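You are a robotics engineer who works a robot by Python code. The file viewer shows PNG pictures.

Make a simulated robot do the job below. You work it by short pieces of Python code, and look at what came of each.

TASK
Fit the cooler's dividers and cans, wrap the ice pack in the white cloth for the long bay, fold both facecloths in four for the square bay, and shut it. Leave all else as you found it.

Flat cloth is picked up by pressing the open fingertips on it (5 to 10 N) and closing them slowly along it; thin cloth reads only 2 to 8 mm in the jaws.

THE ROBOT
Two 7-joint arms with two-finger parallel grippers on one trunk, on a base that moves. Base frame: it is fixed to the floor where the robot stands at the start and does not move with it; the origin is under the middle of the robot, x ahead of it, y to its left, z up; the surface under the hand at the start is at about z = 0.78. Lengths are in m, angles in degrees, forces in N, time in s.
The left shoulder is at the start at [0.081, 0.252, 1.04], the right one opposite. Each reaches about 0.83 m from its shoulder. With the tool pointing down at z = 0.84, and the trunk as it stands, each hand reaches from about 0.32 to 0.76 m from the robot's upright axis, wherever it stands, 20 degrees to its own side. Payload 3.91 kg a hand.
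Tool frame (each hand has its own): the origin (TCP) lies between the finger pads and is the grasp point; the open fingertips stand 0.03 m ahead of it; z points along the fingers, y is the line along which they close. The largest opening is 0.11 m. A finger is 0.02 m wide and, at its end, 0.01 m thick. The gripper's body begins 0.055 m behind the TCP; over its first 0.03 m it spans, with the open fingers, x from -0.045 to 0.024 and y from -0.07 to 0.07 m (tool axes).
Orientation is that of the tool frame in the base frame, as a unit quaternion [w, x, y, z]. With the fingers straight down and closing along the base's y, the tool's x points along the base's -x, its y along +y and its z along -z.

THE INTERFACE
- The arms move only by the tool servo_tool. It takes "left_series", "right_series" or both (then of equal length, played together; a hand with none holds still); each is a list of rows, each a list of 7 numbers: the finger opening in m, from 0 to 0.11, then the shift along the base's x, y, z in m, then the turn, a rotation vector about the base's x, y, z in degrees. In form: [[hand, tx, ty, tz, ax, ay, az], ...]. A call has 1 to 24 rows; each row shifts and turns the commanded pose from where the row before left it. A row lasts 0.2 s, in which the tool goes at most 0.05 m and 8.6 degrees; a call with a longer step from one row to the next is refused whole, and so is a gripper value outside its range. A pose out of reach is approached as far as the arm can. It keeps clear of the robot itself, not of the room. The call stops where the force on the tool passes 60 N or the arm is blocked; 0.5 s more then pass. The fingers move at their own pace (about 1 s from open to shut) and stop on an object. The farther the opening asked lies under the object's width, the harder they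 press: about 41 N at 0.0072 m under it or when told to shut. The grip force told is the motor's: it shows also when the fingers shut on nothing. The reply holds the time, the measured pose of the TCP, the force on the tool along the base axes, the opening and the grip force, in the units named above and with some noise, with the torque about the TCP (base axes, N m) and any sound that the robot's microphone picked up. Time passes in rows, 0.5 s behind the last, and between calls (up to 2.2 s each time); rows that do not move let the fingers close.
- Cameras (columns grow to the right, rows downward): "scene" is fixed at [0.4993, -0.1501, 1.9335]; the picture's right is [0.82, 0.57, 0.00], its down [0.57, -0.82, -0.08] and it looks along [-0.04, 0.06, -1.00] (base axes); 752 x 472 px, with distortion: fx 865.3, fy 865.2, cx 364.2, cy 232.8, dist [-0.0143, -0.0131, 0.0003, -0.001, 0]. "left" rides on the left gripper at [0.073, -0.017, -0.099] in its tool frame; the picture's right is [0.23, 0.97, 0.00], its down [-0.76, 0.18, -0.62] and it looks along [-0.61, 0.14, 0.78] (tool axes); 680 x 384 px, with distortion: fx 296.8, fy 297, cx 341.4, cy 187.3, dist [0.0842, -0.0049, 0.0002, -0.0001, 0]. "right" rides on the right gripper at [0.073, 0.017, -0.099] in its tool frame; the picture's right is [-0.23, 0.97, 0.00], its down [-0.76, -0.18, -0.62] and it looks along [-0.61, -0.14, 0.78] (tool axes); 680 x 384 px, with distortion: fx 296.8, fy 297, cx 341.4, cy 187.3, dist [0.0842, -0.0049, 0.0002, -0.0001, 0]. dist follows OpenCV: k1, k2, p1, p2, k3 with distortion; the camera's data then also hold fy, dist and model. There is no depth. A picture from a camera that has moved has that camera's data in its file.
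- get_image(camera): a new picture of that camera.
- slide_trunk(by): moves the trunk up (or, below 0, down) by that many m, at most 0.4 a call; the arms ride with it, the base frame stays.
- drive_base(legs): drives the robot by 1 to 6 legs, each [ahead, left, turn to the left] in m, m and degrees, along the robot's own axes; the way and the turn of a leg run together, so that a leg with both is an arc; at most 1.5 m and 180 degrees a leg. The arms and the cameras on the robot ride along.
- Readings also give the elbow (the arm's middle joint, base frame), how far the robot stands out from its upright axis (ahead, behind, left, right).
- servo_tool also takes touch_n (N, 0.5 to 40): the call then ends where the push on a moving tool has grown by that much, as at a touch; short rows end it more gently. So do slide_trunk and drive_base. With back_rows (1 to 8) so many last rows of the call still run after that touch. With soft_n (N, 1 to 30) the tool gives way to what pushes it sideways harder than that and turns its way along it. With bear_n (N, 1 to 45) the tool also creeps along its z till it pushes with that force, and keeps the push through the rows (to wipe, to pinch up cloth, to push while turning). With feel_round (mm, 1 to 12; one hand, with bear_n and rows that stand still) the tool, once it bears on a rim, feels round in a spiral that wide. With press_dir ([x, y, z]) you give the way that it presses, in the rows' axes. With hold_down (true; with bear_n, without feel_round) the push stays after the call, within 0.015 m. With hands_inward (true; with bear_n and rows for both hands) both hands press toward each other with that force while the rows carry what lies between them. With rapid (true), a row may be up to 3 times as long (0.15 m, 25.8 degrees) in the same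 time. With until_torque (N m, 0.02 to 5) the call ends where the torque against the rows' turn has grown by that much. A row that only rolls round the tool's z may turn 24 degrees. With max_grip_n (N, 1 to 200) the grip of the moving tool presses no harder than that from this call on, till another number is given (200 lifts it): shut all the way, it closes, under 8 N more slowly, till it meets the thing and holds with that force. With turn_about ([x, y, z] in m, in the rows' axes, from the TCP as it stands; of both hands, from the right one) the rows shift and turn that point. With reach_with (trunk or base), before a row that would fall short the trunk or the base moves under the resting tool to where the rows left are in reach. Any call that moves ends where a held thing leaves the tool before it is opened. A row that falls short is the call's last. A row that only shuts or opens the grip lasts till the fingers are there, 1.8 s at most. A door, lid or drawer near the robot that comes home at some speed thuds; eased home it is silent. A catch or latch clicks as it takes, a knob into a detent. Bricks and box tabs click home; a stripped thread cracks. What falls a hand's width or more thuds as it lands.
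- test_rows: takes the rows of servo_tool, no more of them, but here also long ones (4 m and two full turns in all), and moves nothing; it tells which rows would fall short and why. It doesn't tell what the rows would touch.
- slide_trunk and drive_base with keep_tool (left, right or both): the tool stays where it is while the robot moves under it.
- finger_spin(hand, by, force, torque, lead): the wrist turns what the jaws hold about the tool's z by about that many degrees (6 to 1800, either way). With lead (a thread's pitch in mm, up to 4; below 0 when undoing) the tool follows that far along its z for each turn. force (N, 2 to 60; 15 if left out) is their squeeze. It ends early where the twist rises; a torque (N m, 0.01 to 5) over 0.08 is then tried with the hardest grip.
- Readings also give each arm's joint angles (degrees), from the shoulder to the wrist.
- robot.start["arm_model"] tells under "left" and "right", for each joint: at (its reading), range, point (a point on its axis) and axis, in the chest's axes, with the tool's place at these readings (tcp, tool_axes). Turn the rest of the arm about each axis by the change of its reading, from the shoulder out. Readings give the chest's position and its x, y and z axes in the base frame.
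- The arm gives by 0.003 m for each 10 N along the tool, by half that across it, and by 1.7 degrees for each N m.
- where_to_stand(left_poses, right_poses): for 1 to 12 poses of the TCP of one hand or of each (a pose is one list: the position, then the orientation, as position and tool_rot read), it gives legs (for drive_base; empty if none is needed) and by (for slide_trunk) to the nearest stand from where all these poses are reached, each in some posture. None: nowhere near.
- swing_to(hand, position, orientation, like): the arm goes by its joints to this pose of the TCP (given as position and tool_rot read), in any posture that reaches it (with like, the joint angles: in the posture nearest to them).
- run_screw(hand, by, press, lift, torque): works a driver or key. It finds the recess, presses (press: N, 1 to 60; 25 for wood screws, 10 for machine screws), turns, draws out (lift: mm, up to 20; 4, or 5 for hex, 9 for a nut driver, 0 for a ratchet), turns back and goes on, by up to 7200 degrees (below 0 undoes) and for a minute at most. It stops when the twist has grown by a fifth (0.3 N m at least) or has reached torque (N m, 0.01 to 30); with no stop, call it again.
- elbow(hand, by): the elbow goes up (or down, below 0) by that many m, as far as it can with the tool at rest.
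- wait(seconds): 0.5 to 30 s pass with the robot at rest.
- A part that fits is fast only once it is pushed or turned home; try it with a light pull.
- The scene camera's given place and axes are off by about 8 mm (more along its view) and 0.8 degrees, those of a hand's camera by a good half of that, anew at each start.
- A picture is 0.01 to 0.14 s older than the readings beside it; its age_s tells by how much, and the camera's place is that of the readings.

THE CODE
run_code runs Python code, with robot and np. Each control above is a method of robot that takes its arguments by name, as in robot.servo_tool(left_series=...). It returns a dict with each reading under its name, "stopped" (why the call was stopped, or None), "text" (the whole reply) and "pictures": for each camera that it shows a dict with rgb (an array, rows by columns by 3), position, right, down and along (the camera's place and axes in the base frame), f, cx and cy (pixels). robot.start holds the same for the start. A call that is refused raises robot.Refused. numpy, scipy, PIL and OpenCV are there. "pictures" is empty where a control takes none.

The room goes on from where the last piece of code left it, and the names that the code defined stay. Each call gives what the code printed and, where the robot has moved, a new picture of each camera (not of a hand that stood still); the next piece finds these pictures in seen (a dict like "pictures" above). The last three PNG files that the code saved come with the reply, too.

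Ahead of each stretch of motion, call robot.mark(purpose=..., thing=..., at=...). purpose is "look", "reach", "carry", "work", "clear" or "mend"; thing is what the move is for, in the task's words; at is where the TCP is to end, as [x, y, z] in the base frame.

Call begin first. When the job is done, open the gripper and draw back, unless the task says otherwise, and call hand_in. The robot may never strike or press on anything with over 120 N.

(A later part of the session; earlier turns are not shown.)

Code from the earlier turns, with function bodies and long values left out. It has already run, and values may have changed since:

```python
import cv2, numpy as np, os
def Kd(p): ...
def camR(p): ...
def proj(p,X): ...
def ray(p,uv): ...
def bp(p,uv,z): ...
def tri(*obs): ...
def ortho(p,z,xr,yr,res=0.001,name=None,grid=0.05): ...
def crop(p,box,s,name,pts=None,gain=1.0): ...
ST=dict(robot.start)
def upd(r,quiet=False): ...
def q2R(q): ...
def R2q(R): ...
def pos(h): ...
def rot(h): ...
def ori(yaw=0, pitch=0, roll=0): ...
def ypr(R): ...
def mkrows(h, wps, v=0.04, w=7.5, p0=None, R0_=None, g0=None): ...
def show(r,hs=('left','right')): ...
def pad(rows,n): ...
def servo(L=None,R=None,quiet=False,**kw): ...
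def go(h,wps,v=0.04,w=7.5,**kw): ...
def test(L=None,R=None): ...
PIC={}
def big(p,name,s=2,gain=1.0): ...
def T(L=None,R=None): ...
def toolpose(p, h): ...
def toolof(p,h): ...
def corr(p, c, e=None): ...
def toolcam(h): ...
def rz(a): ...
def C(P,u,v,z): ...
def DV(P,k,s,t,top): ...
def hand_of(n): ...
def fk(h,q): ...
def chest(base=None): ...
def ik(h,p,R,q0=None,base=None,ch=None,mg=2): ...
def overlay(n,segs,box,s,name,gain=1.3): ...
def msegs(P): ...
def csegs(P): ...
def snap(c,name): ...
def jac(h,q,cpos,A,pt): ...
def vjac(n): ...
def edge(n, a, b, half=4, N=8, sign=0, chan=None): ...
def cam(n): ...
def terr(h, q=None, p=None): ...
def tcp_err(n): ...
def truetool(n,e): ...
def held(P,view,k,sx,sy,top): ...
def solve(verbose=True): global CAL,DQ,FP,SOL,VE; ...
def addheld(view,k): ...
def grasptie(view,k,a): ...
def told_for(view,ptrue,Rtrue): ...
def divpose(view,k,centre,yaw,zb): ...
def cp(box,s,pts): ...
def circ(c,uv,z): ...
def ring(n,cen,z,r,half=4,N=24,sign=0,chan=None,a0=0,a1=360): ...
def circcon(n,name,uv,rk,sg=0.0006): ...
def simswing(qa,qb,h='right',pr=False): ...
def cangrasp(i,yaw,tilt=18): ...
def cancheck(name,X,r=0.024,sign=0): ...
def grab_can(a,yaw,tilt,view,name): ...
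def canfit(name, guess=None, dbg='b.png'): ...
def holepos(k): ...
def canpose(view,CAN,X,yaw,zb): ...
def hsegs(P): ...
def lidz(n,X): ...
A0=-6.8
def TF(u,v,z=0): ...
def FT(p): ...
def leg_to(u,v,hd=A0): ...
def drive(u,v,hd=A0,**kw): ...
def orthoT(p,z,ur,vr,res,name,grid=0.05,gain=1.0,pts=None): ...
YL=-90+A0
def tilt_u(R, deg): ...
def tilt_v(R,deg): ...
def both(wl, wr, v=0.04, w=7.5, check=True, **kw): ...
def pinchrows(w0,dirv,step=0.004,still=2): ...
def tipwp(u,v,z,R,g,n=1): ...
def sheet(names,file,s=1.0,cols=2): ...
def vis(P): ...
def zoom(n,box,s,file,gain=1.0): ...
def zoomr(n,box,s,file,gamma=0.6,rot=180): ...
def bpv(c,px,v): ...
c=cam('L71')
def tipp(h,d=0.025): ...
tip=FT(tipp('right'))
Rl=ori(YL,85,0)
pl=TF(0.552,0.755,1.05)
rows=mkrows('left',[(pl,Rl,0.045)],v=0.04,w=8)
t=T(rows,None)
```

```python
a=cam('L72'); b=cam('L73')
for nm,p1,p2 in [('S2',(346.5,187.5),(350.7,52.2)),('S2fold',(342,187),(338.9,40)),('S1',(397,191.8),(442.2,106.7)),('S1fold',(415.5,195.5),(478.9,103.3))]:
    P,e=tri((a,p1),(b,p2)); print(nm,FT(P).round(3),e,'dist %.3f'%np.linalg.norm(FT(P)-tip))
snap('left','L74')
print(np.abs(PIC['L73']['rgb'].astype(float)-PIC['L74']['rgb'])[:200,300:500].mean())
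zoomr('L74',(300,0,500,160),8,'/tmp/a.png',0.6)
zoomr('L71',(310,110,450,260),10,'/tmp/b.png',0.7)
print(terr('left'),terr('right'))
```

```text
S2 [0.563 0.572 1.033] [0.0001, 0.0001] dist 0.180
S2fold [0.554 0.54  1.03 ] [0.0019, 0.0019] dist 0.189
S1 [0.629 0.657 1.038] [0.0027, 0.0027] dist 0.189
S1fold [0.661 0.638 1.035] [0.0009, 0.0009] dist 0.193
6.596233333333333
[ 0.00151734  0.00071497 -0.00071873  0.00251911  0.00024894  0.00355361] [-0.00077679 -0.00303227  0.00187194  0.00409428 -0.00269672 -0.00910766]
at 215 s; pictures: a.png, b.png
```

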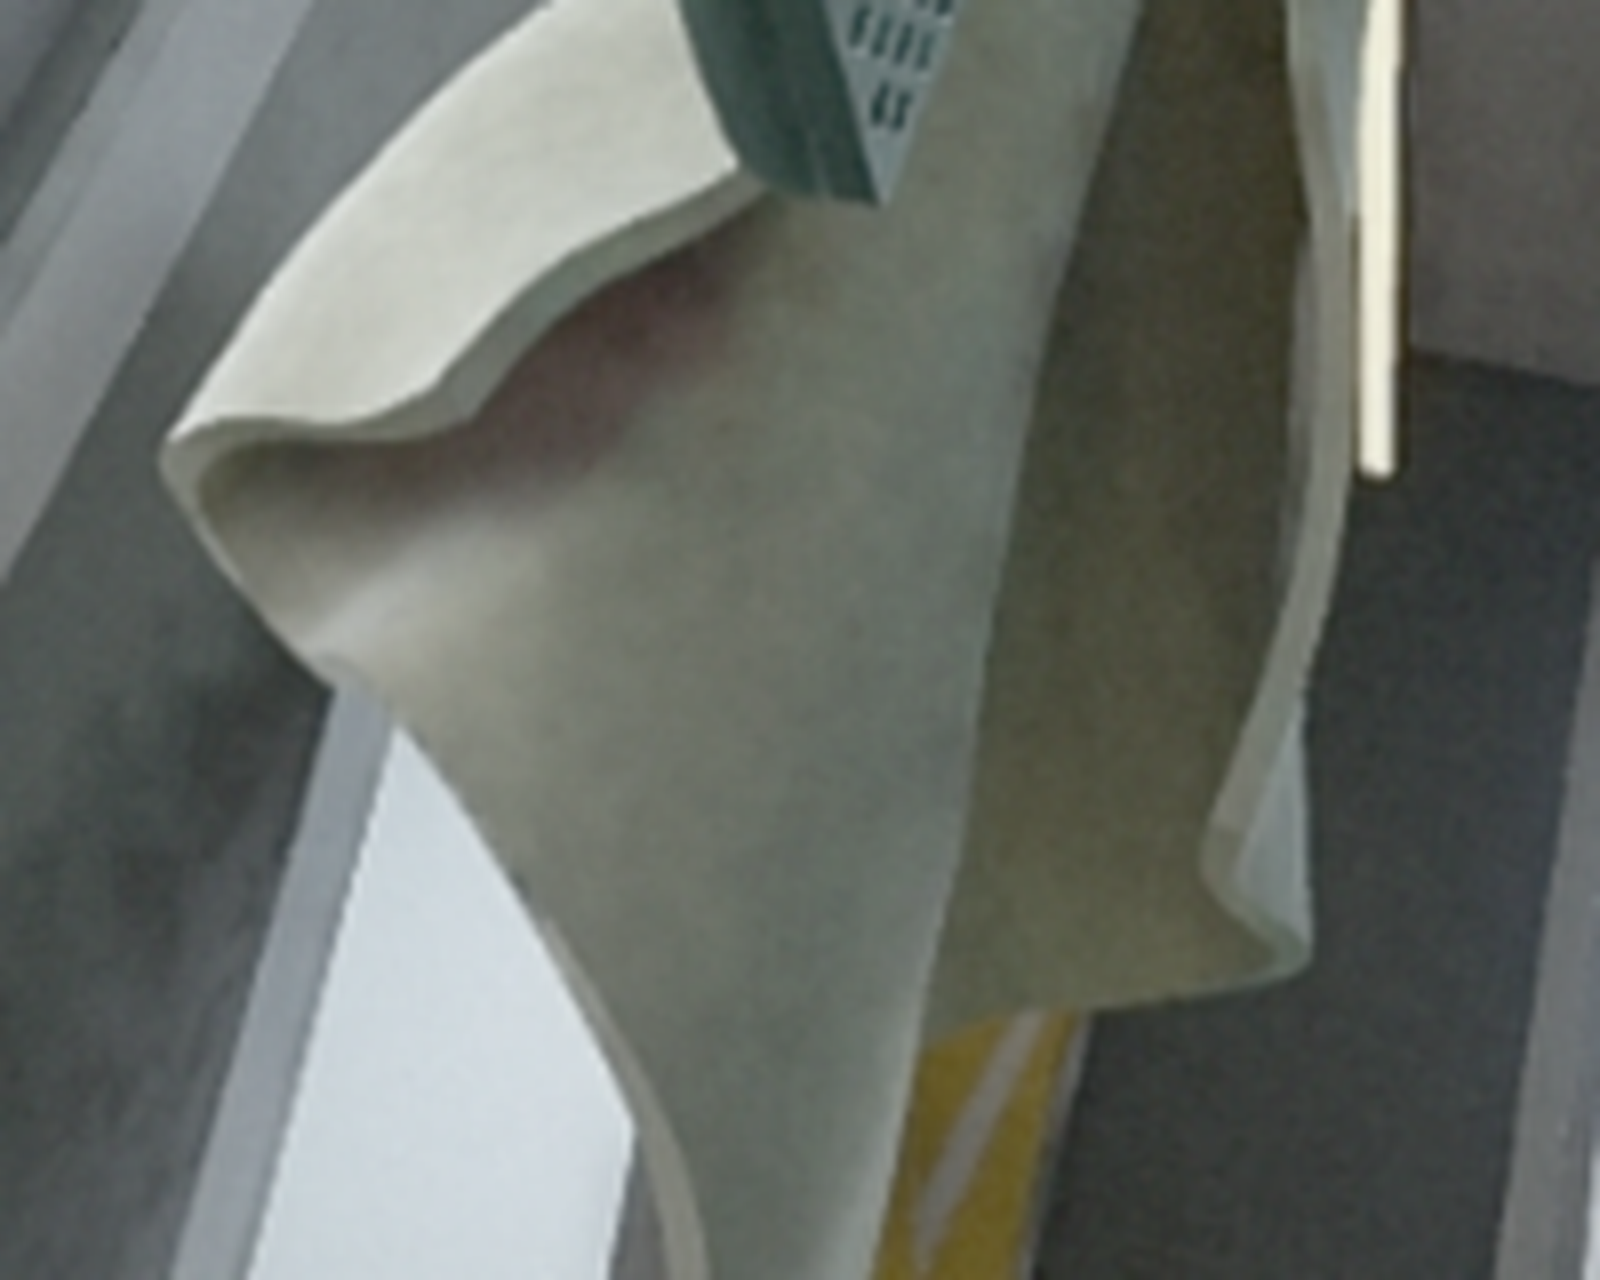

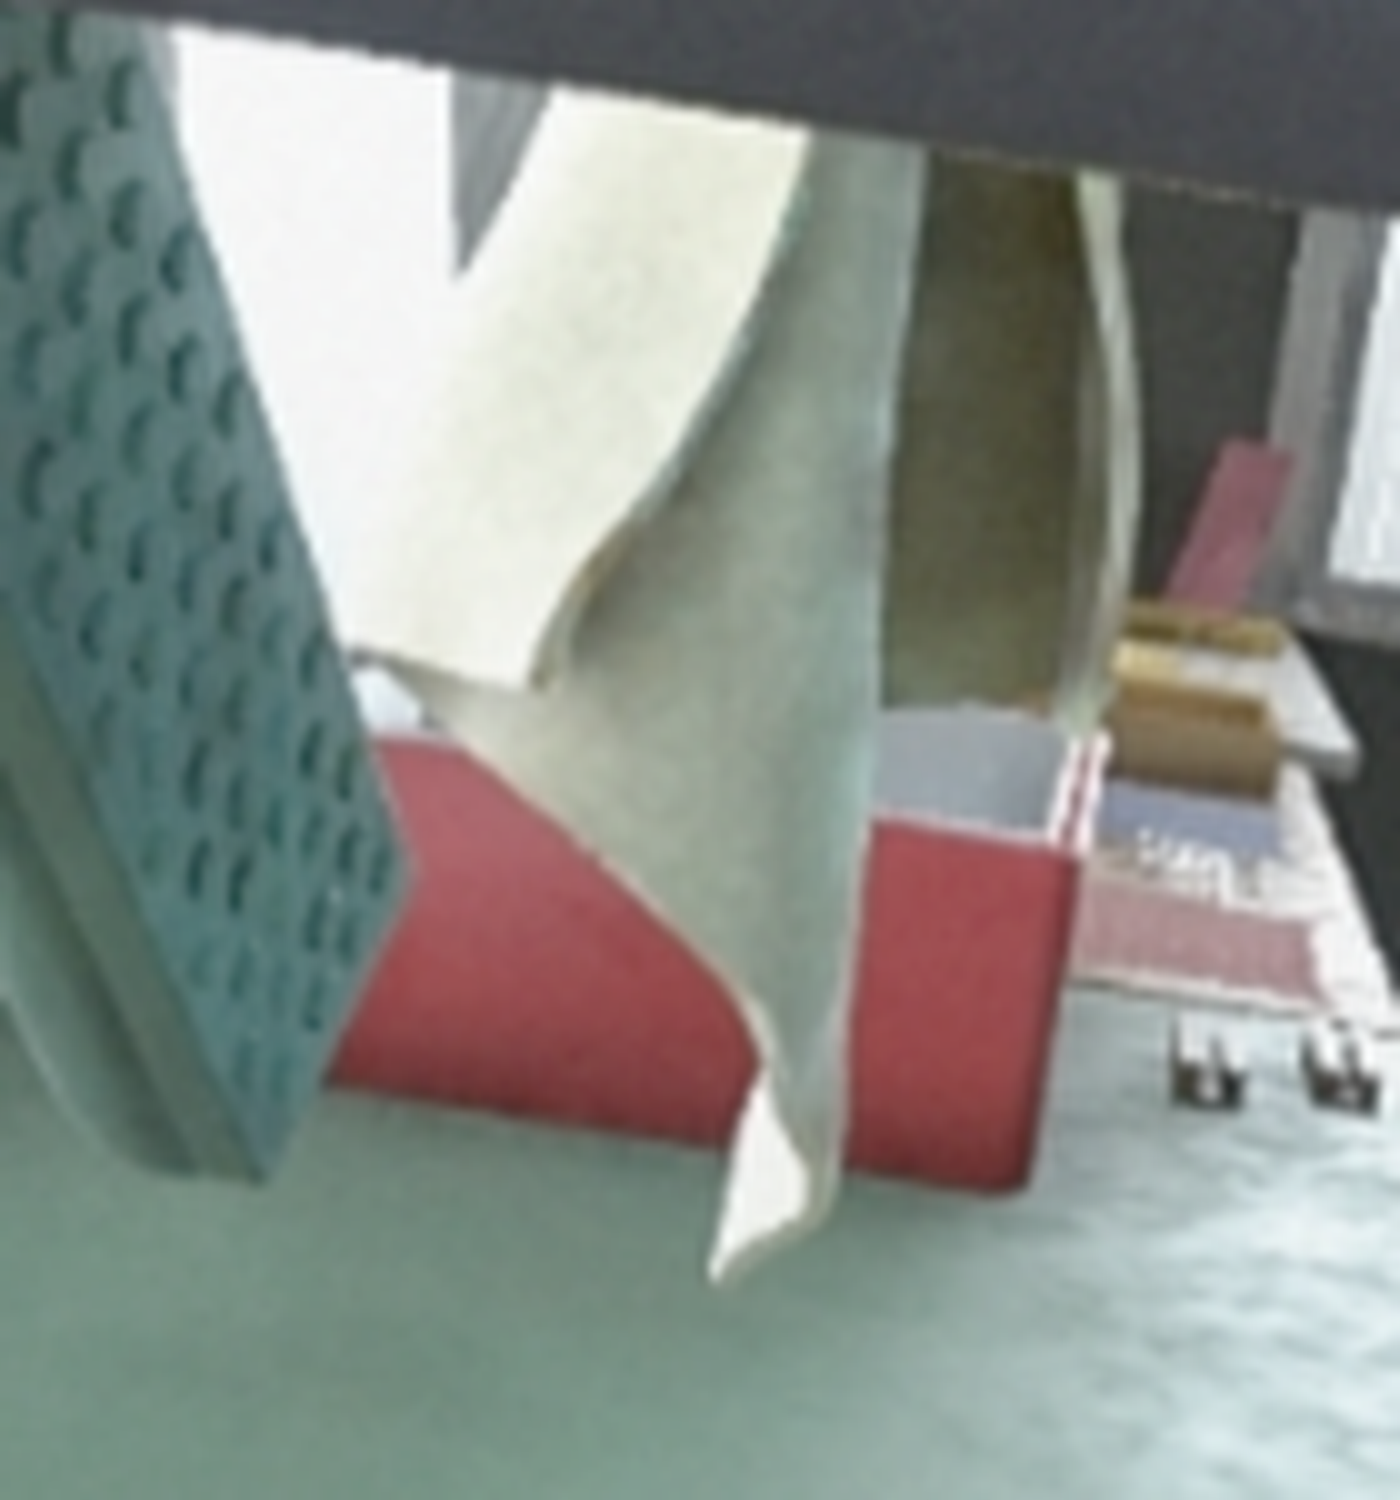

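```python
yawT=-36; dv=np.array([np.cos(np.radians(yawT)),np.sin(np.radians(yawT))])
Rl=ori(yawT-6.8,85,0)
G=np.array([0.623,0.661])
pre=G-0.05*dv
pl=TF(pre[0],pre[1],1.054)
print(ik('left',pl,Rl,ST['left_joint angles'],ST['robot x, y, heading']))
rows=mkrows('left',[(pl,Rl,0.034)],v=0.04,w=8)
t=T(rows,None); print(t)
if 'every' in t:
    servo(rows,None)
    snap('left','L75')
    zoomr('L75',(200,0,520,260),4.5,'/tmp/a.png',0.8)
```

```text
(array([113.1,  -2.6, -77.6, 116.8,   3.4, -83.5,  73.1]), 0.0, 0.0, array([0.664, 1.006, 0.987]))
every row is in reach
t 217.0 stopped: None
  left [0.6604 0.6172 1.0541] ypr [-40.   85.2  -2.6] F [0.3, 0.0, 0.3] T [0.01, 0.04, -0.03] w 0.0342 gf 0.0 
    q [98.9, -6.9, -68.5, 116.8, -3.7, -83.6, 57.5] elb [0.637, 0.9861, 0.9149]
   left joints allow a turn about the tool's z of [160.0, -60.0]
   stops so far 1
at 217 s; pictures: scene, left, a.png
```

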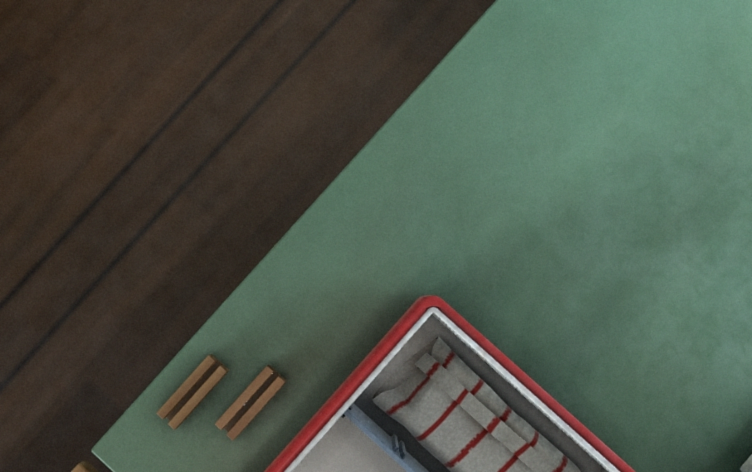

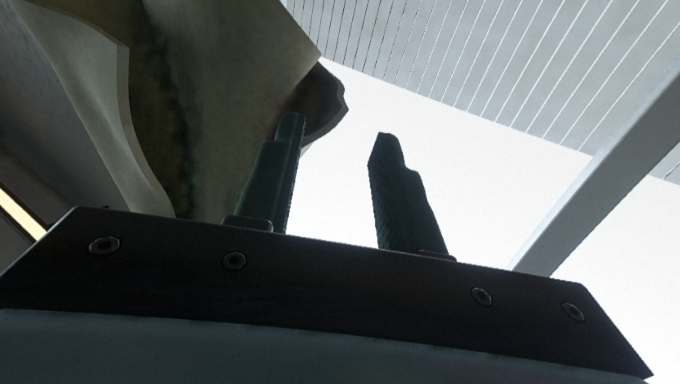

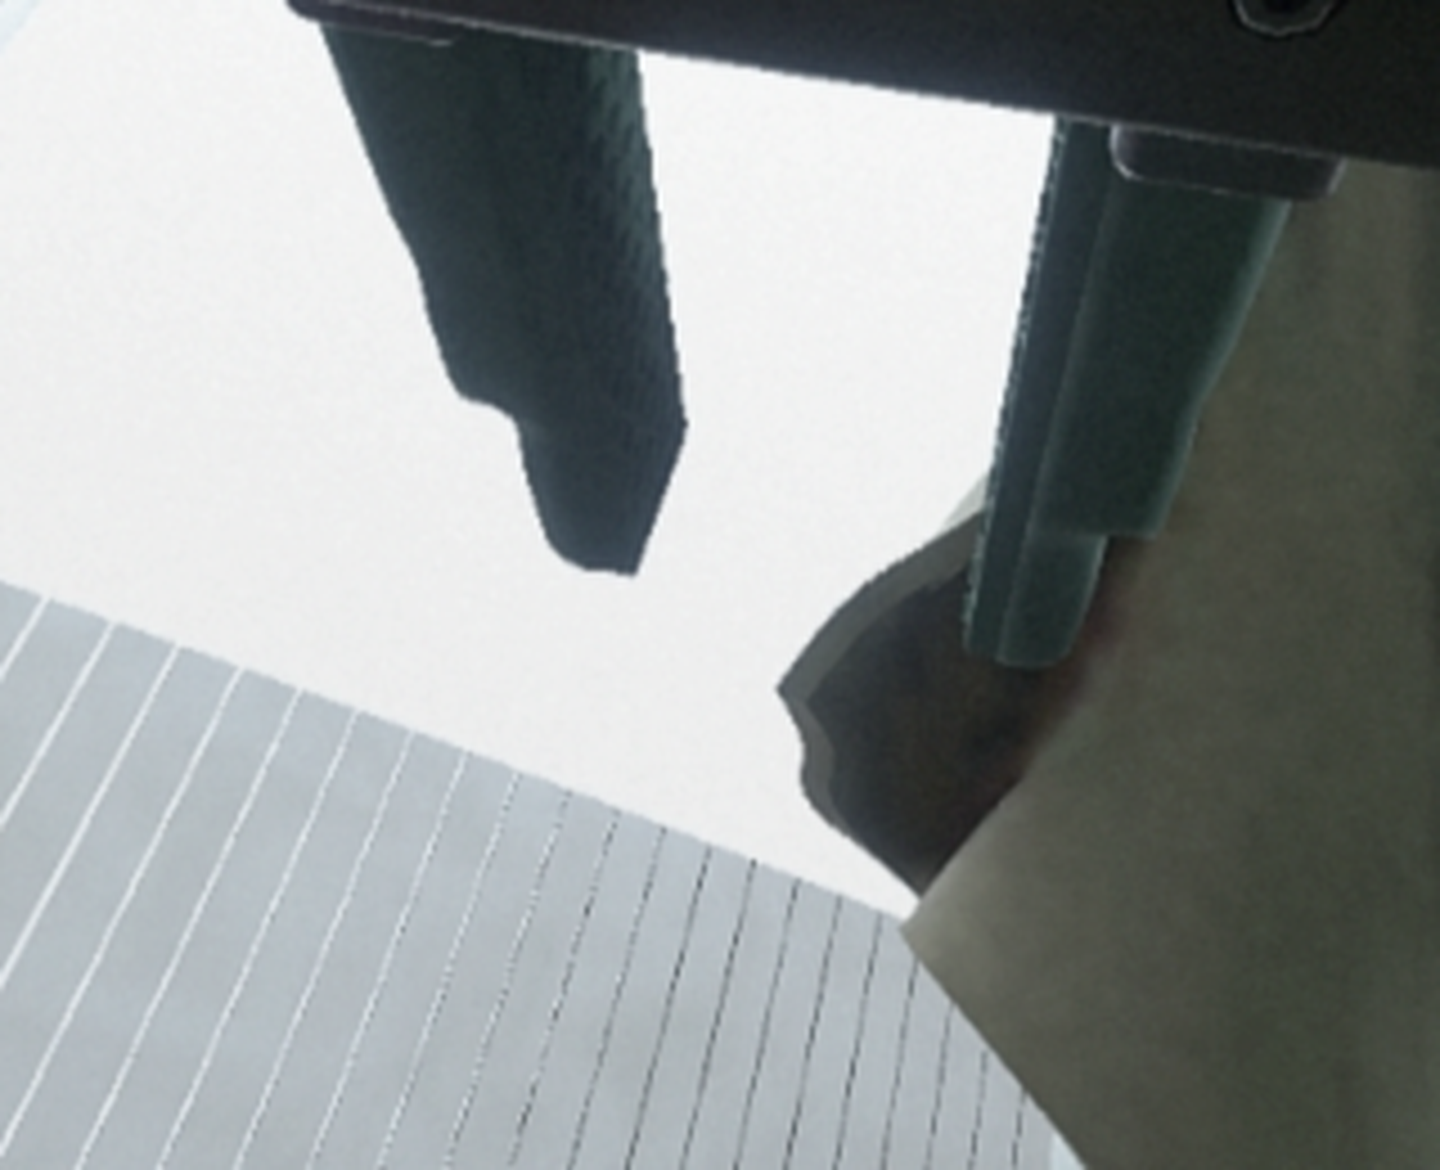

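```python
a=cam('L74'); b=cam('L75')
def totool(h,P): return rot(h).inv().apply(np.array(P)-pos(h)-terr(h)[:3])
for nm,p1,p2 in [('S1',(443.1,110),(343.3,104.4)),('fold',(476.9,101.3),(315.6,61)),('edge',(430,125),(324,129)),('S2',(348,54),(127,48))]:
    P,e=tri((a,p1),(b,p2)); print(nm,FT(P).round(3),e,totool('left',P).round(4))
# fingertip check
for nm,px in [('tipA',(520-968/4.5,260-648/4.5)),('tipB',(520-636/4.5,260-575/4.5))]:
    o=totool('left',b['position']); d=rot('left').inv().apply(ray(b,px)[0]); t=(0.01-o[0])/d[0]; print(nm,(o+t*d).round(4))
```

```text
S1 [0.625 0.664 1.039] [0.0002, 0.0002] [0.0099 0.0014 0.0499]
fold [0.676 0.605 1.04 ] [0.0017, 0.0017] [ 0.003  -0.0171  0.1264]
edge [0.623 0.657 1.054] [0.0015, 0.0015] [-0.0054 -0.0055  0.0515]
S2 [0.559 0.6   1.032] [0.0015, 0.0015] [ 0.019 -0.089  0.035]
tipA [ 0.01   -0.0166  0.0268]
tipB [0.01   0.018  0.0265]
at 217 s; pictures: none, as the robot has not moved
```

```python
Rl=rot('left'); pl=pos('left')+Rl.apply([-0.001,-0.003,0.047])
rows=mkrows('left',[(pl,Rl,0.034,3)],v=0.02,w=8)+[[0.0,0,0,0,0,0,0]]*2
servo(rows,None)
snap('left','L76')
zoomr('L76',(200,0,520,260),4.5,'/tmp/a.png',0.8)
print(FT(tipp('left')),FT(tipp('right')))
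```

```text
t 220.3 stopped: None
  left [0.6929 0.5826 1.0505] ypr [-40.8  85.2  -1.5] F [0.2, 0.2, 0.2] T [-0.01, 0.05, -0.05] w 0.003 gf 40.7 
    q [99.6, -9.8, -67.8, 106.2, -4.0, -76.2, 57.3] elb [0.633, 0.9688, 0.9198]
   left_mean force [0.34, 0.17, 0.2]
   right_mean force [0.51, -0.07, -0.43]
   left joints allow a turn about the tool's z of [160.0, -50.0]
   stops so far 1
[0.63932131 0.64607285 1.0484006 ] [0.5950664  0.58465192 1.20943935]
at 220 s; pictures: scene, left, a.png
```

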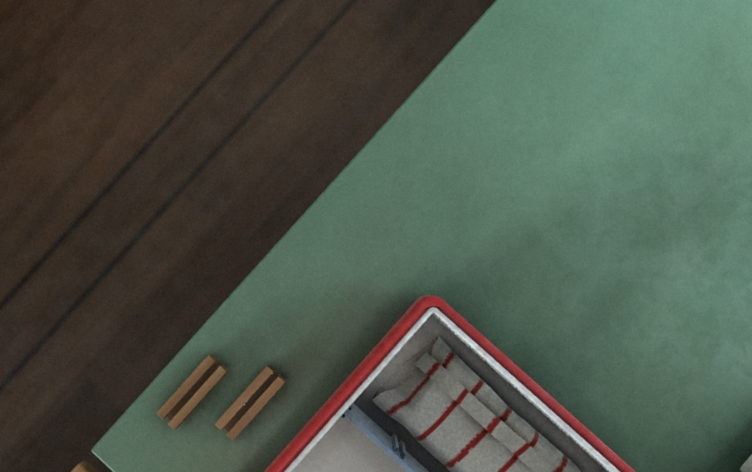

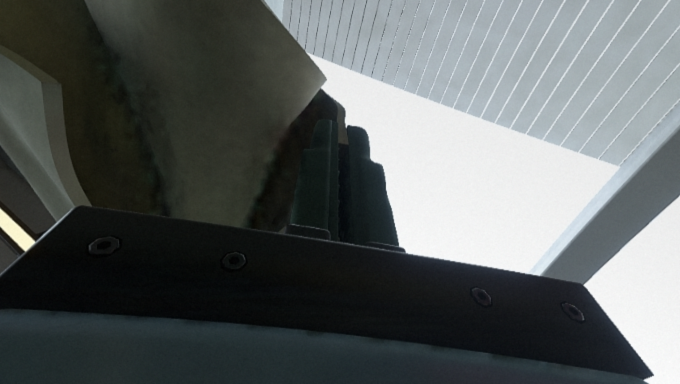

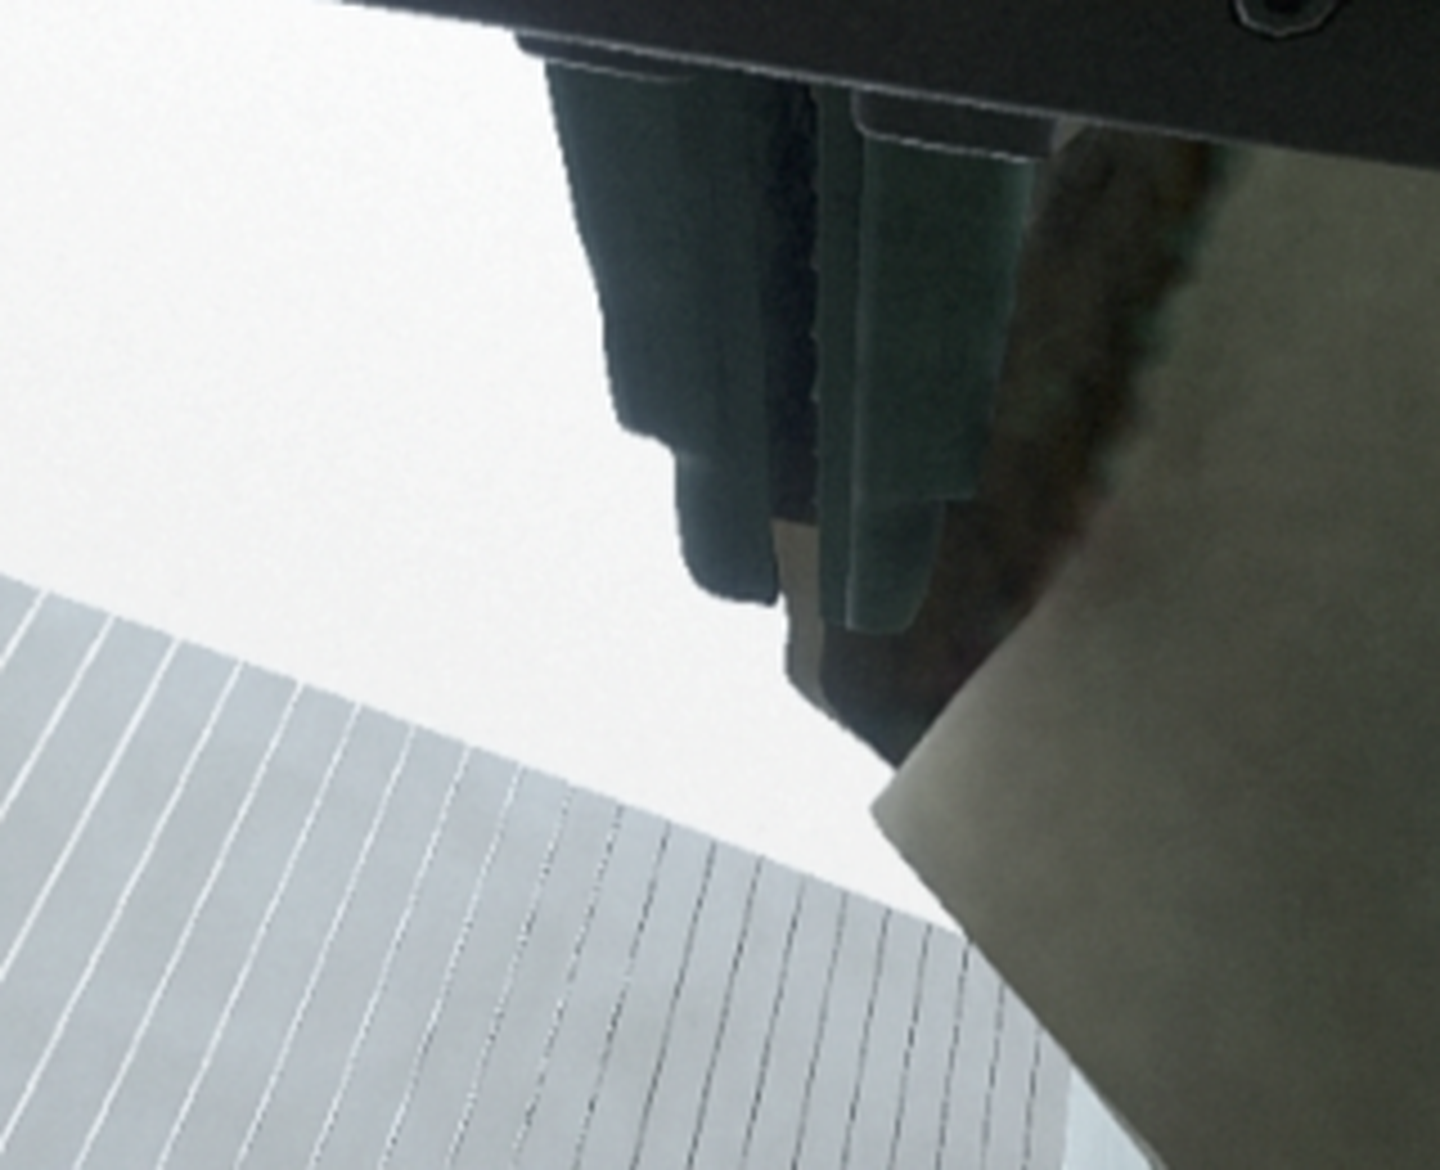

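```python
def wp(u,v,z,R,g,n=1,d=0.025):
    return (TF(u,v,z)-d*R.as_matrix()[:,2],R,g,n)
def oT(yaw,pitch=0,roll=0): return ori(yaw+A0,pitch,roll)
wl=[wp(0.655,0.83,1.06,oT(-65,50),0.0),wp(0.68,1.008,1.06,oT(-90,10),0.0)]
wr=[wp(0.635,0.70,1.15,oT(22,32),0.0),wp(0.68,0.825,1.06,oT(50,22),0.0)]
for h,w in (('left',wl),('right',wr)):
    q=ST[h+'_joint angles']
    for x in w:
        r=ik(h,x[0],x[1],q,ST['robot x, y, heading']); q=r[0]; print(h,r)
robot.mark(purpose='work',thing='facecloth',at=[float(x) for x in wr[-1][0]])
both(wl,wr,v=0.03,w=6)
snap('left','L77'); snap('right','R77')
print(FT(tipp('left')),FT(tipp('right')))
```

```text
left (array([104.7,  10.5, -35.9, 107.3,  67.9, -93.9,  11.2]), 0.0, 0.0, array([0.669, 1.093, 0.957]))
left (array([ 133.8,   27.1,  -64. ,   81. ,  101.1, -113. ,  -29.7]), 0.0, 0.0, array([0.66 , 1.179, 1.109]))
right (array([153.3,  43.8, -73.1, 106.4,  99.8, -95.7,  45.3]), 0.0, 0.0, array([0.48 , 0.353, 1.177]))
right (array([141.6,  25.2, -76.5,  91.2, 100.1, -89.5,  19.9]), 0.0, 0.0, array([0.565, 0.439, 1.145]))
t 224.4 stopped: None
  left [0.7949 0.9254 1.0849] ypr [-96.9   9.8  -0.4] F [0.2, -0.2, -0.2] T [0.02, -0.01, 0.1] w 0.0027 gf 40.8 
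    q [137.2, 28.2, -69.6, 80.6, 104.8, -110.0, -30.8] elb [0.654, 1.1851, 1.123]
  right [0.7674 0.7334 1.0838] ypr [43.6 22.3 -0.4] F [0.3, 0.2, 0.1] T [-0.07, 0.02, -0.12] w 0.0045 gf 41.0 
    q [142.7, 25.3, -77.9, 91.3, 100.7, -88.3, 19.5] elb [0.5631, 0.438, 1.1489]
   left joints allow a turn about the tool's z of [140.0, -210.0]
   right joints allow a turn about the tool's z of [160.0, -190.0]
   stops so far 1
[0.6795618  1.00876645 1.06026334] [0.68134204 0.82632391 1.06067621]
at 225 s; pictures: scene, right, left
```

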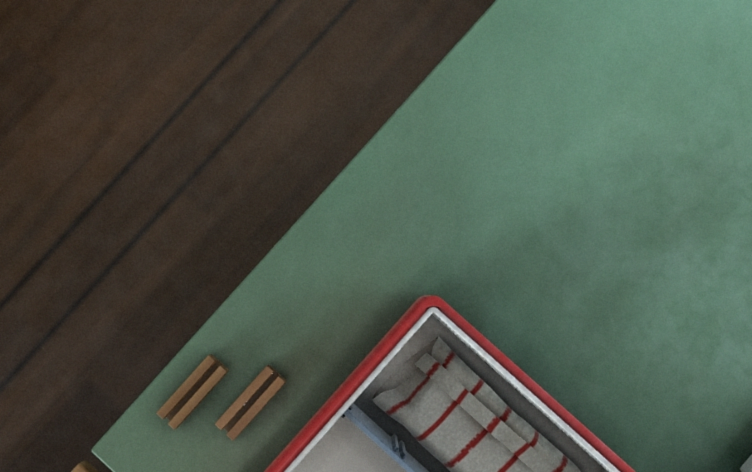

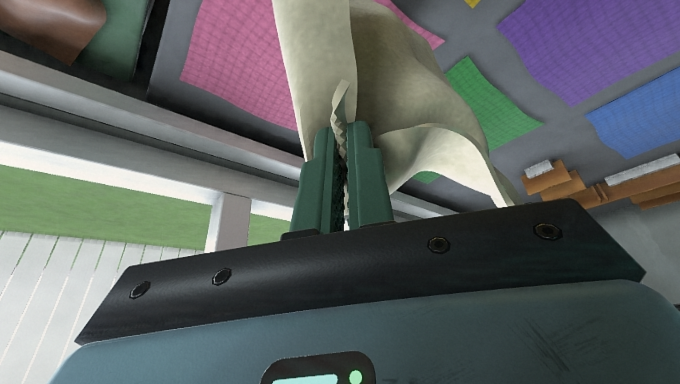

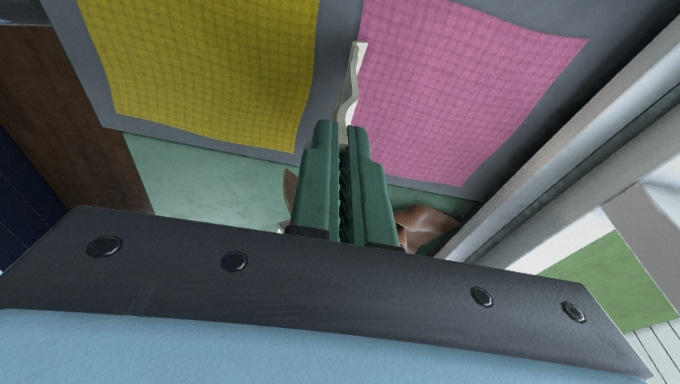

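```python
def basepose():
    x,y,h=ST['robot x, y, heading']; return FT(np.array([x,y,0.]))[:2],h
def drive2(pts,hd=-6.8):
    x,y,h=ST['robot x, y, heading']; cur=np.array([x,y]); legs=[]
    for k,(u,v) in enumerate(pts):
        t=TF(u,v,0)[:2]; d=t-cur; a=np.radians(h); turn=(hd-h) if abs(hd-h)>0.4 else 0.0
        legs.append([float(np.cos(a)*d[0]+np.sin(a)*d[1]),float(-np.sin(a)*d[0]+np.cos(a)*d[1]),float(turn)]); cur=t; h+=turn
    r=robot.drive_base(legs=legs); upd(r); print(np.round(legs,3).tolist(),r['stopped'],basepose()); return r
robot.mark(purpose='carry',thing='facecloth',at=[float(x) for x in TF(0.65,0.12,1.08)])
r=drive2([(0.085,0.62),(0.115,0.17)])
print(FT(tipp('left')),FT(tipp('right')),ST['left_grip_width'],ST['right_grip_width'])
snap('left','L78'); snap('right','R78'); snap('scene','S78')
```

```text
[[-0.047, -0.246, 0.0], [0.029, -0.45, 0.0]] stopped in leg 1: the robot was blocked (no touch is felt but through what it carries); the commanded pose is now the measured one (array([0.13336658, 0.86628501]), -6.7)
[0.67772297 1.00474757 1.0602759 ] [0.67955552 0.82188113 1.05987621] 0.0027 0.0045
at 228 s; pictures: scene, right, left
```

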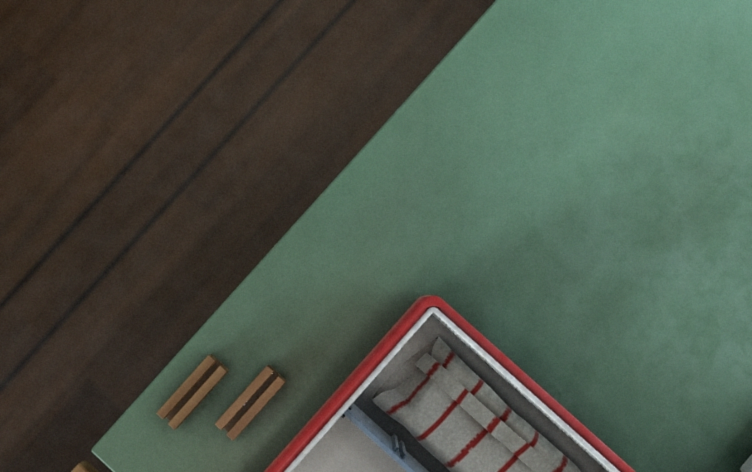

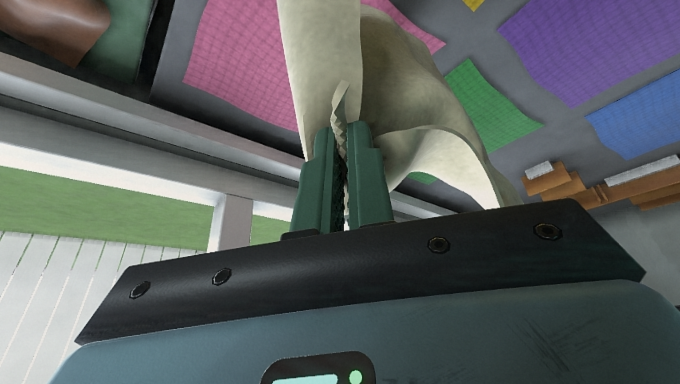

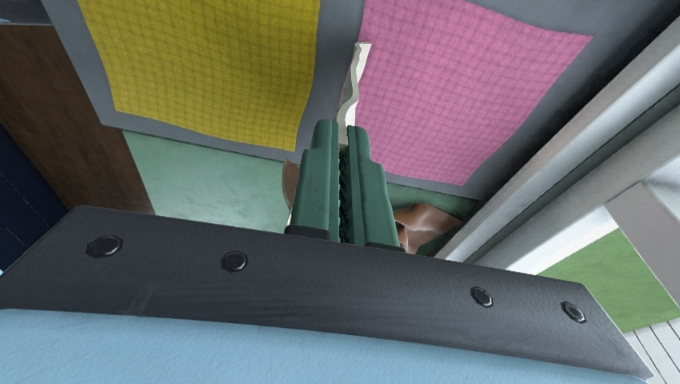

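```python
print(r['text'])
c=cam('L78')
for v in (0.98,1.0,1.02,1.04): print(bpv(c,(364,44),v).round(3))
zoom('L78',(300,20,420,140),10,'/tmp/a.png',1.2)
zoom('R78',(250,0,560,220),5,'/tmp/b.png',1.3)
```

```text
time_s: 227.3
left_position: [0.7926, 0.9217, 1.0849]
left_tool_rot: [0.055, 0.745, 0.661, -0.067]
left_ft_force: [0.3, -0.2, -0.1]
left_wrist_torque: [0.03, 0.02, 0.08]
left_grip_width: 0.0027
left_finger_force: 41.1
left_joint angles: [137.1, 28.3, -69.5, 80.8, 104.8, -110.0, -30.6]
left_elbow: [0.652, 1.1821, 1.1232]
right_position: [0.7651, 0.7292, 1.083]
right_tool_rot: [0.181, -0.364, 0.911, 0.069]
right_ft_force: [0.3, 0.3, -0.2]
right_wrist_torque: [-0.06, 0.02, -0.13]
right_grip_width: 0.0045
right_finger_force: 41.2
right_joint angles: [142.6, 25.4, -77.9, 91.5, 100.6, -88.2, 19.6]
right_elbow: [0.562, 0.4338, 1.1489]
trunk travel left (down, up): [-0.302, 0.212]
robot x, y, heading: [0.235, 0.8444, -6.7]
stands out: [0.6, 0.32, 0.46, 0.44]
chest position: [0.2972, 0.8365, 1.0514]
chest axes: [[0.8279, -0.0984, -0.5522], [0.118, 0.993, 0.0001], [0.5483, -0.0652, 0.8337]]
stops so far: 2
stopped in leg 1: the robot was blocked (no touch is felt but through what it carries); the commanded pose is now the measured one
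[0.699 0.98  0.878]
[0.693 1.    0.928]
[0.687 1.02  0.978]
[0.681 1.04  1.027]
at 228 s; pictures: a.png, b.png
```

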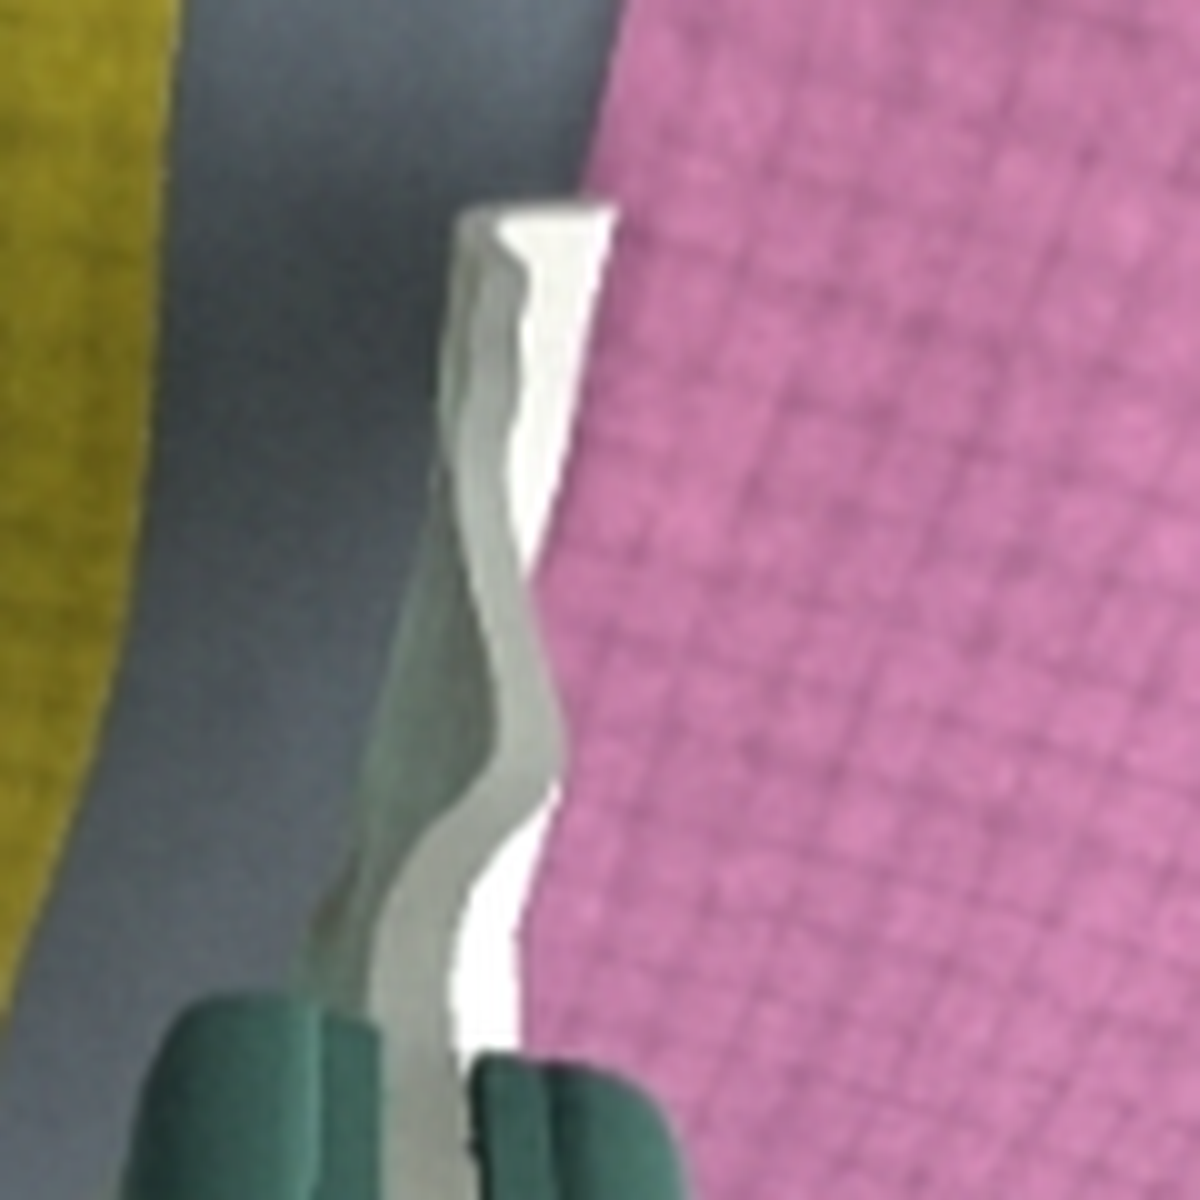

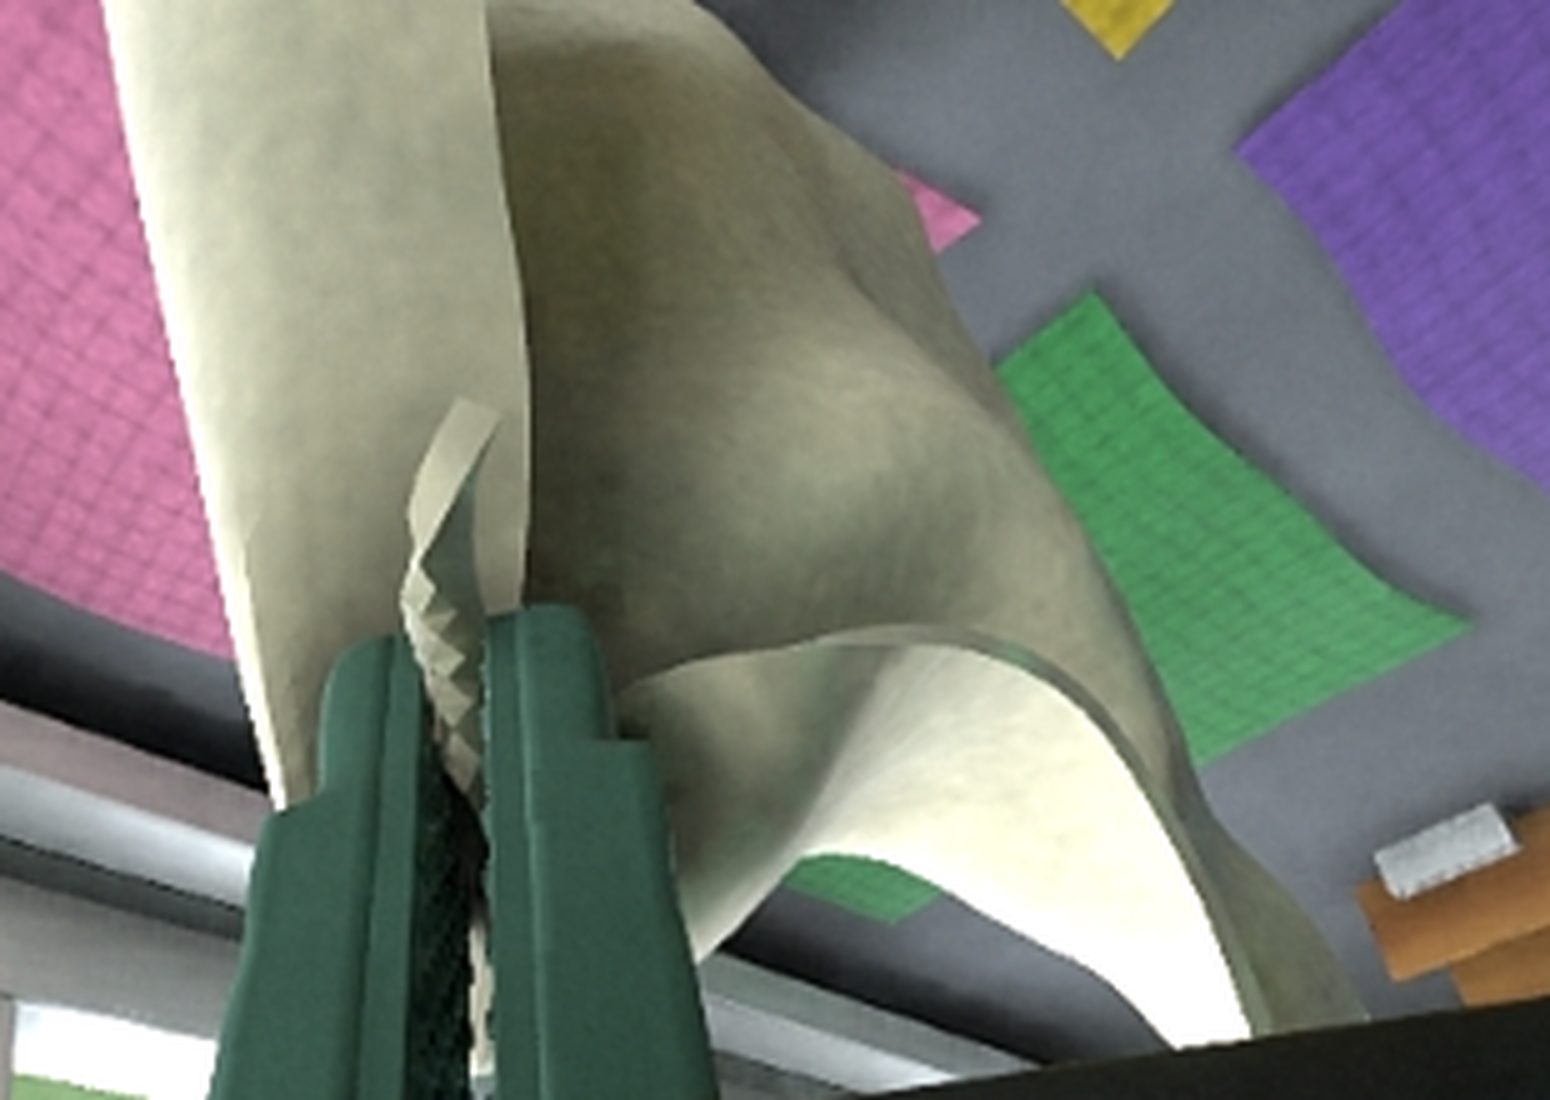

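```python
r=drive2([(0.05,0.866),(0.05,0.45),(0.115,0.17)])
print(r['text'][-300:])
print(FT(tipp('left')),FT(tipp('right')),ST['left_grip_width'],ST['right_grip_width'])
snap('left','L79'); snap('right','R79'); snap('scene','S79')
```

```text
[[-0.083, -0.0, 0.0], [-0.001, -0.416, 0.0], [0.065, -0.28, 0.0]] None (array([0.11343677, 0.17365292]), -6.6)
 [0.4601, -0.2501, 1.1493]
trunk travel left (down, up): [-0.302, 0.212]
robot x, y, heading: [0.1332, 0.159, -6.6]
stands out: [0.6, 0.32, 0.46, 0.44]
chest position: [0.1962, 0.1518, 1.0515]
chest axes: [[0.8277, -0.0993, -0.5524], [0.1198, 0.9928, 0.001], [0.5483, -0.067, 0.8336]]
stops so far: 2
[0.65890221 0.31211971 1.06016334] [0.66067697 0.12922507 1.05960312] 0.0027 0.0045
at 237 s; pictures: scene, right, left
```

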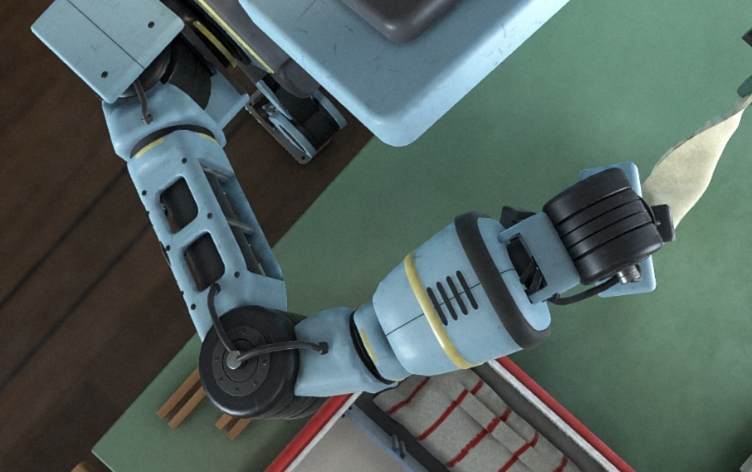

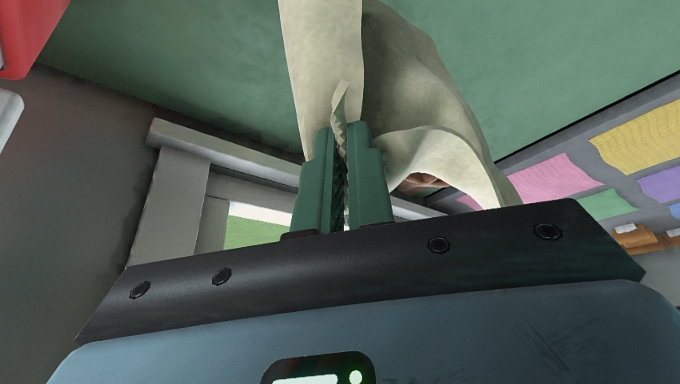

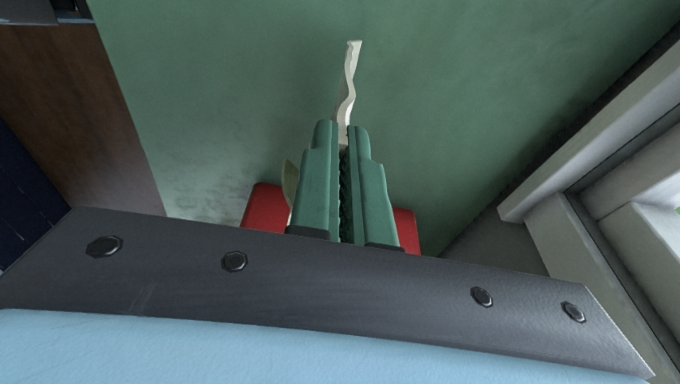

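```python
RL0=tilt_v(oT(-90),8); RR0=tilt_v(oT(45),-10)
print(FT(RL0.as_matrix()[:,2]),FT(RR0.as_matrix()[:,2]))
wl=[wp(0.735,0.285,1.0,RL0,0.0)]
wr=[wp(0.735,0.088,1.0,RR0,0.0)]
for h,w in (('left',wl),('right',wr)):
    q=ST[h+'_joint angles']
    for x in w:
        r=ik(h,x[0],x[1],q,ST['robot x, y, heading']); q=r[0]; print(h,r)
robot.mark(purpose='work',thing='facecloth',at=[float(x) for x in TF(0.48,0.13,0.82)])
both(wl,wr,v=0.025,w=5)
snap('left','L80'); snap('right','R80'); snap('scene','S80')
print(FT(tipp('left')),FT(tipp('right')))
```

```text
[ 1.13682051e-17 -1.39173101e-01 -9.90268069e-01] [-3.82149617e-18  1.73648178e-01 -9.84807753e-01]
left (array([ 133.9,   18. ,  -75.4,   62.4,   96.5, -104.4,  -42.4]), 0.0, 0.0, array([0.568, 0.437, 1.107]))
right (array([137.3,  16. , -82.4,  60.7, 103.2, -99. ,   3. ]), 0.0, 0.0, array([ 0.49 , -0.201,  1.122]))
t 239.3 stopped: None
  left [0.7633 0.2011 1.0251] ypr [-97.    8.1   0.3] F [0.3, -0.6, -0.1] T [0.08, 0.02, 0.09] w 0.0027 gf 40.7 
    q [136.9, 18.8, -81.4, 62.8, 101.3, -101.1, -43.0] elb [0.5649, 0.4418, 1.119]
  right [ 0.7389 -0.0024  1.0257] ypr [38.1  7.1  6.9] F [0.2, 0.2, -0.2] T [-0.12, -0.05, 0.01] w 0.0045 gf 40.9 
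    q [137.6, 16.0, -82.6, 60.8, 103.4, -99.0, 2.7] elb [0.4901, -0.2, 1.1229]
   left joints allow a turn about the tool's z of [130.0, -220.0]
   right joints allow a turn about the tool's z of [170.0, -170.0]
   stops so far 2
[0.73425242 0.28653811 1.00035012] [0.73404432 0.08940626 1.00107276]
at 240 s; pictures: scene, right, left
```

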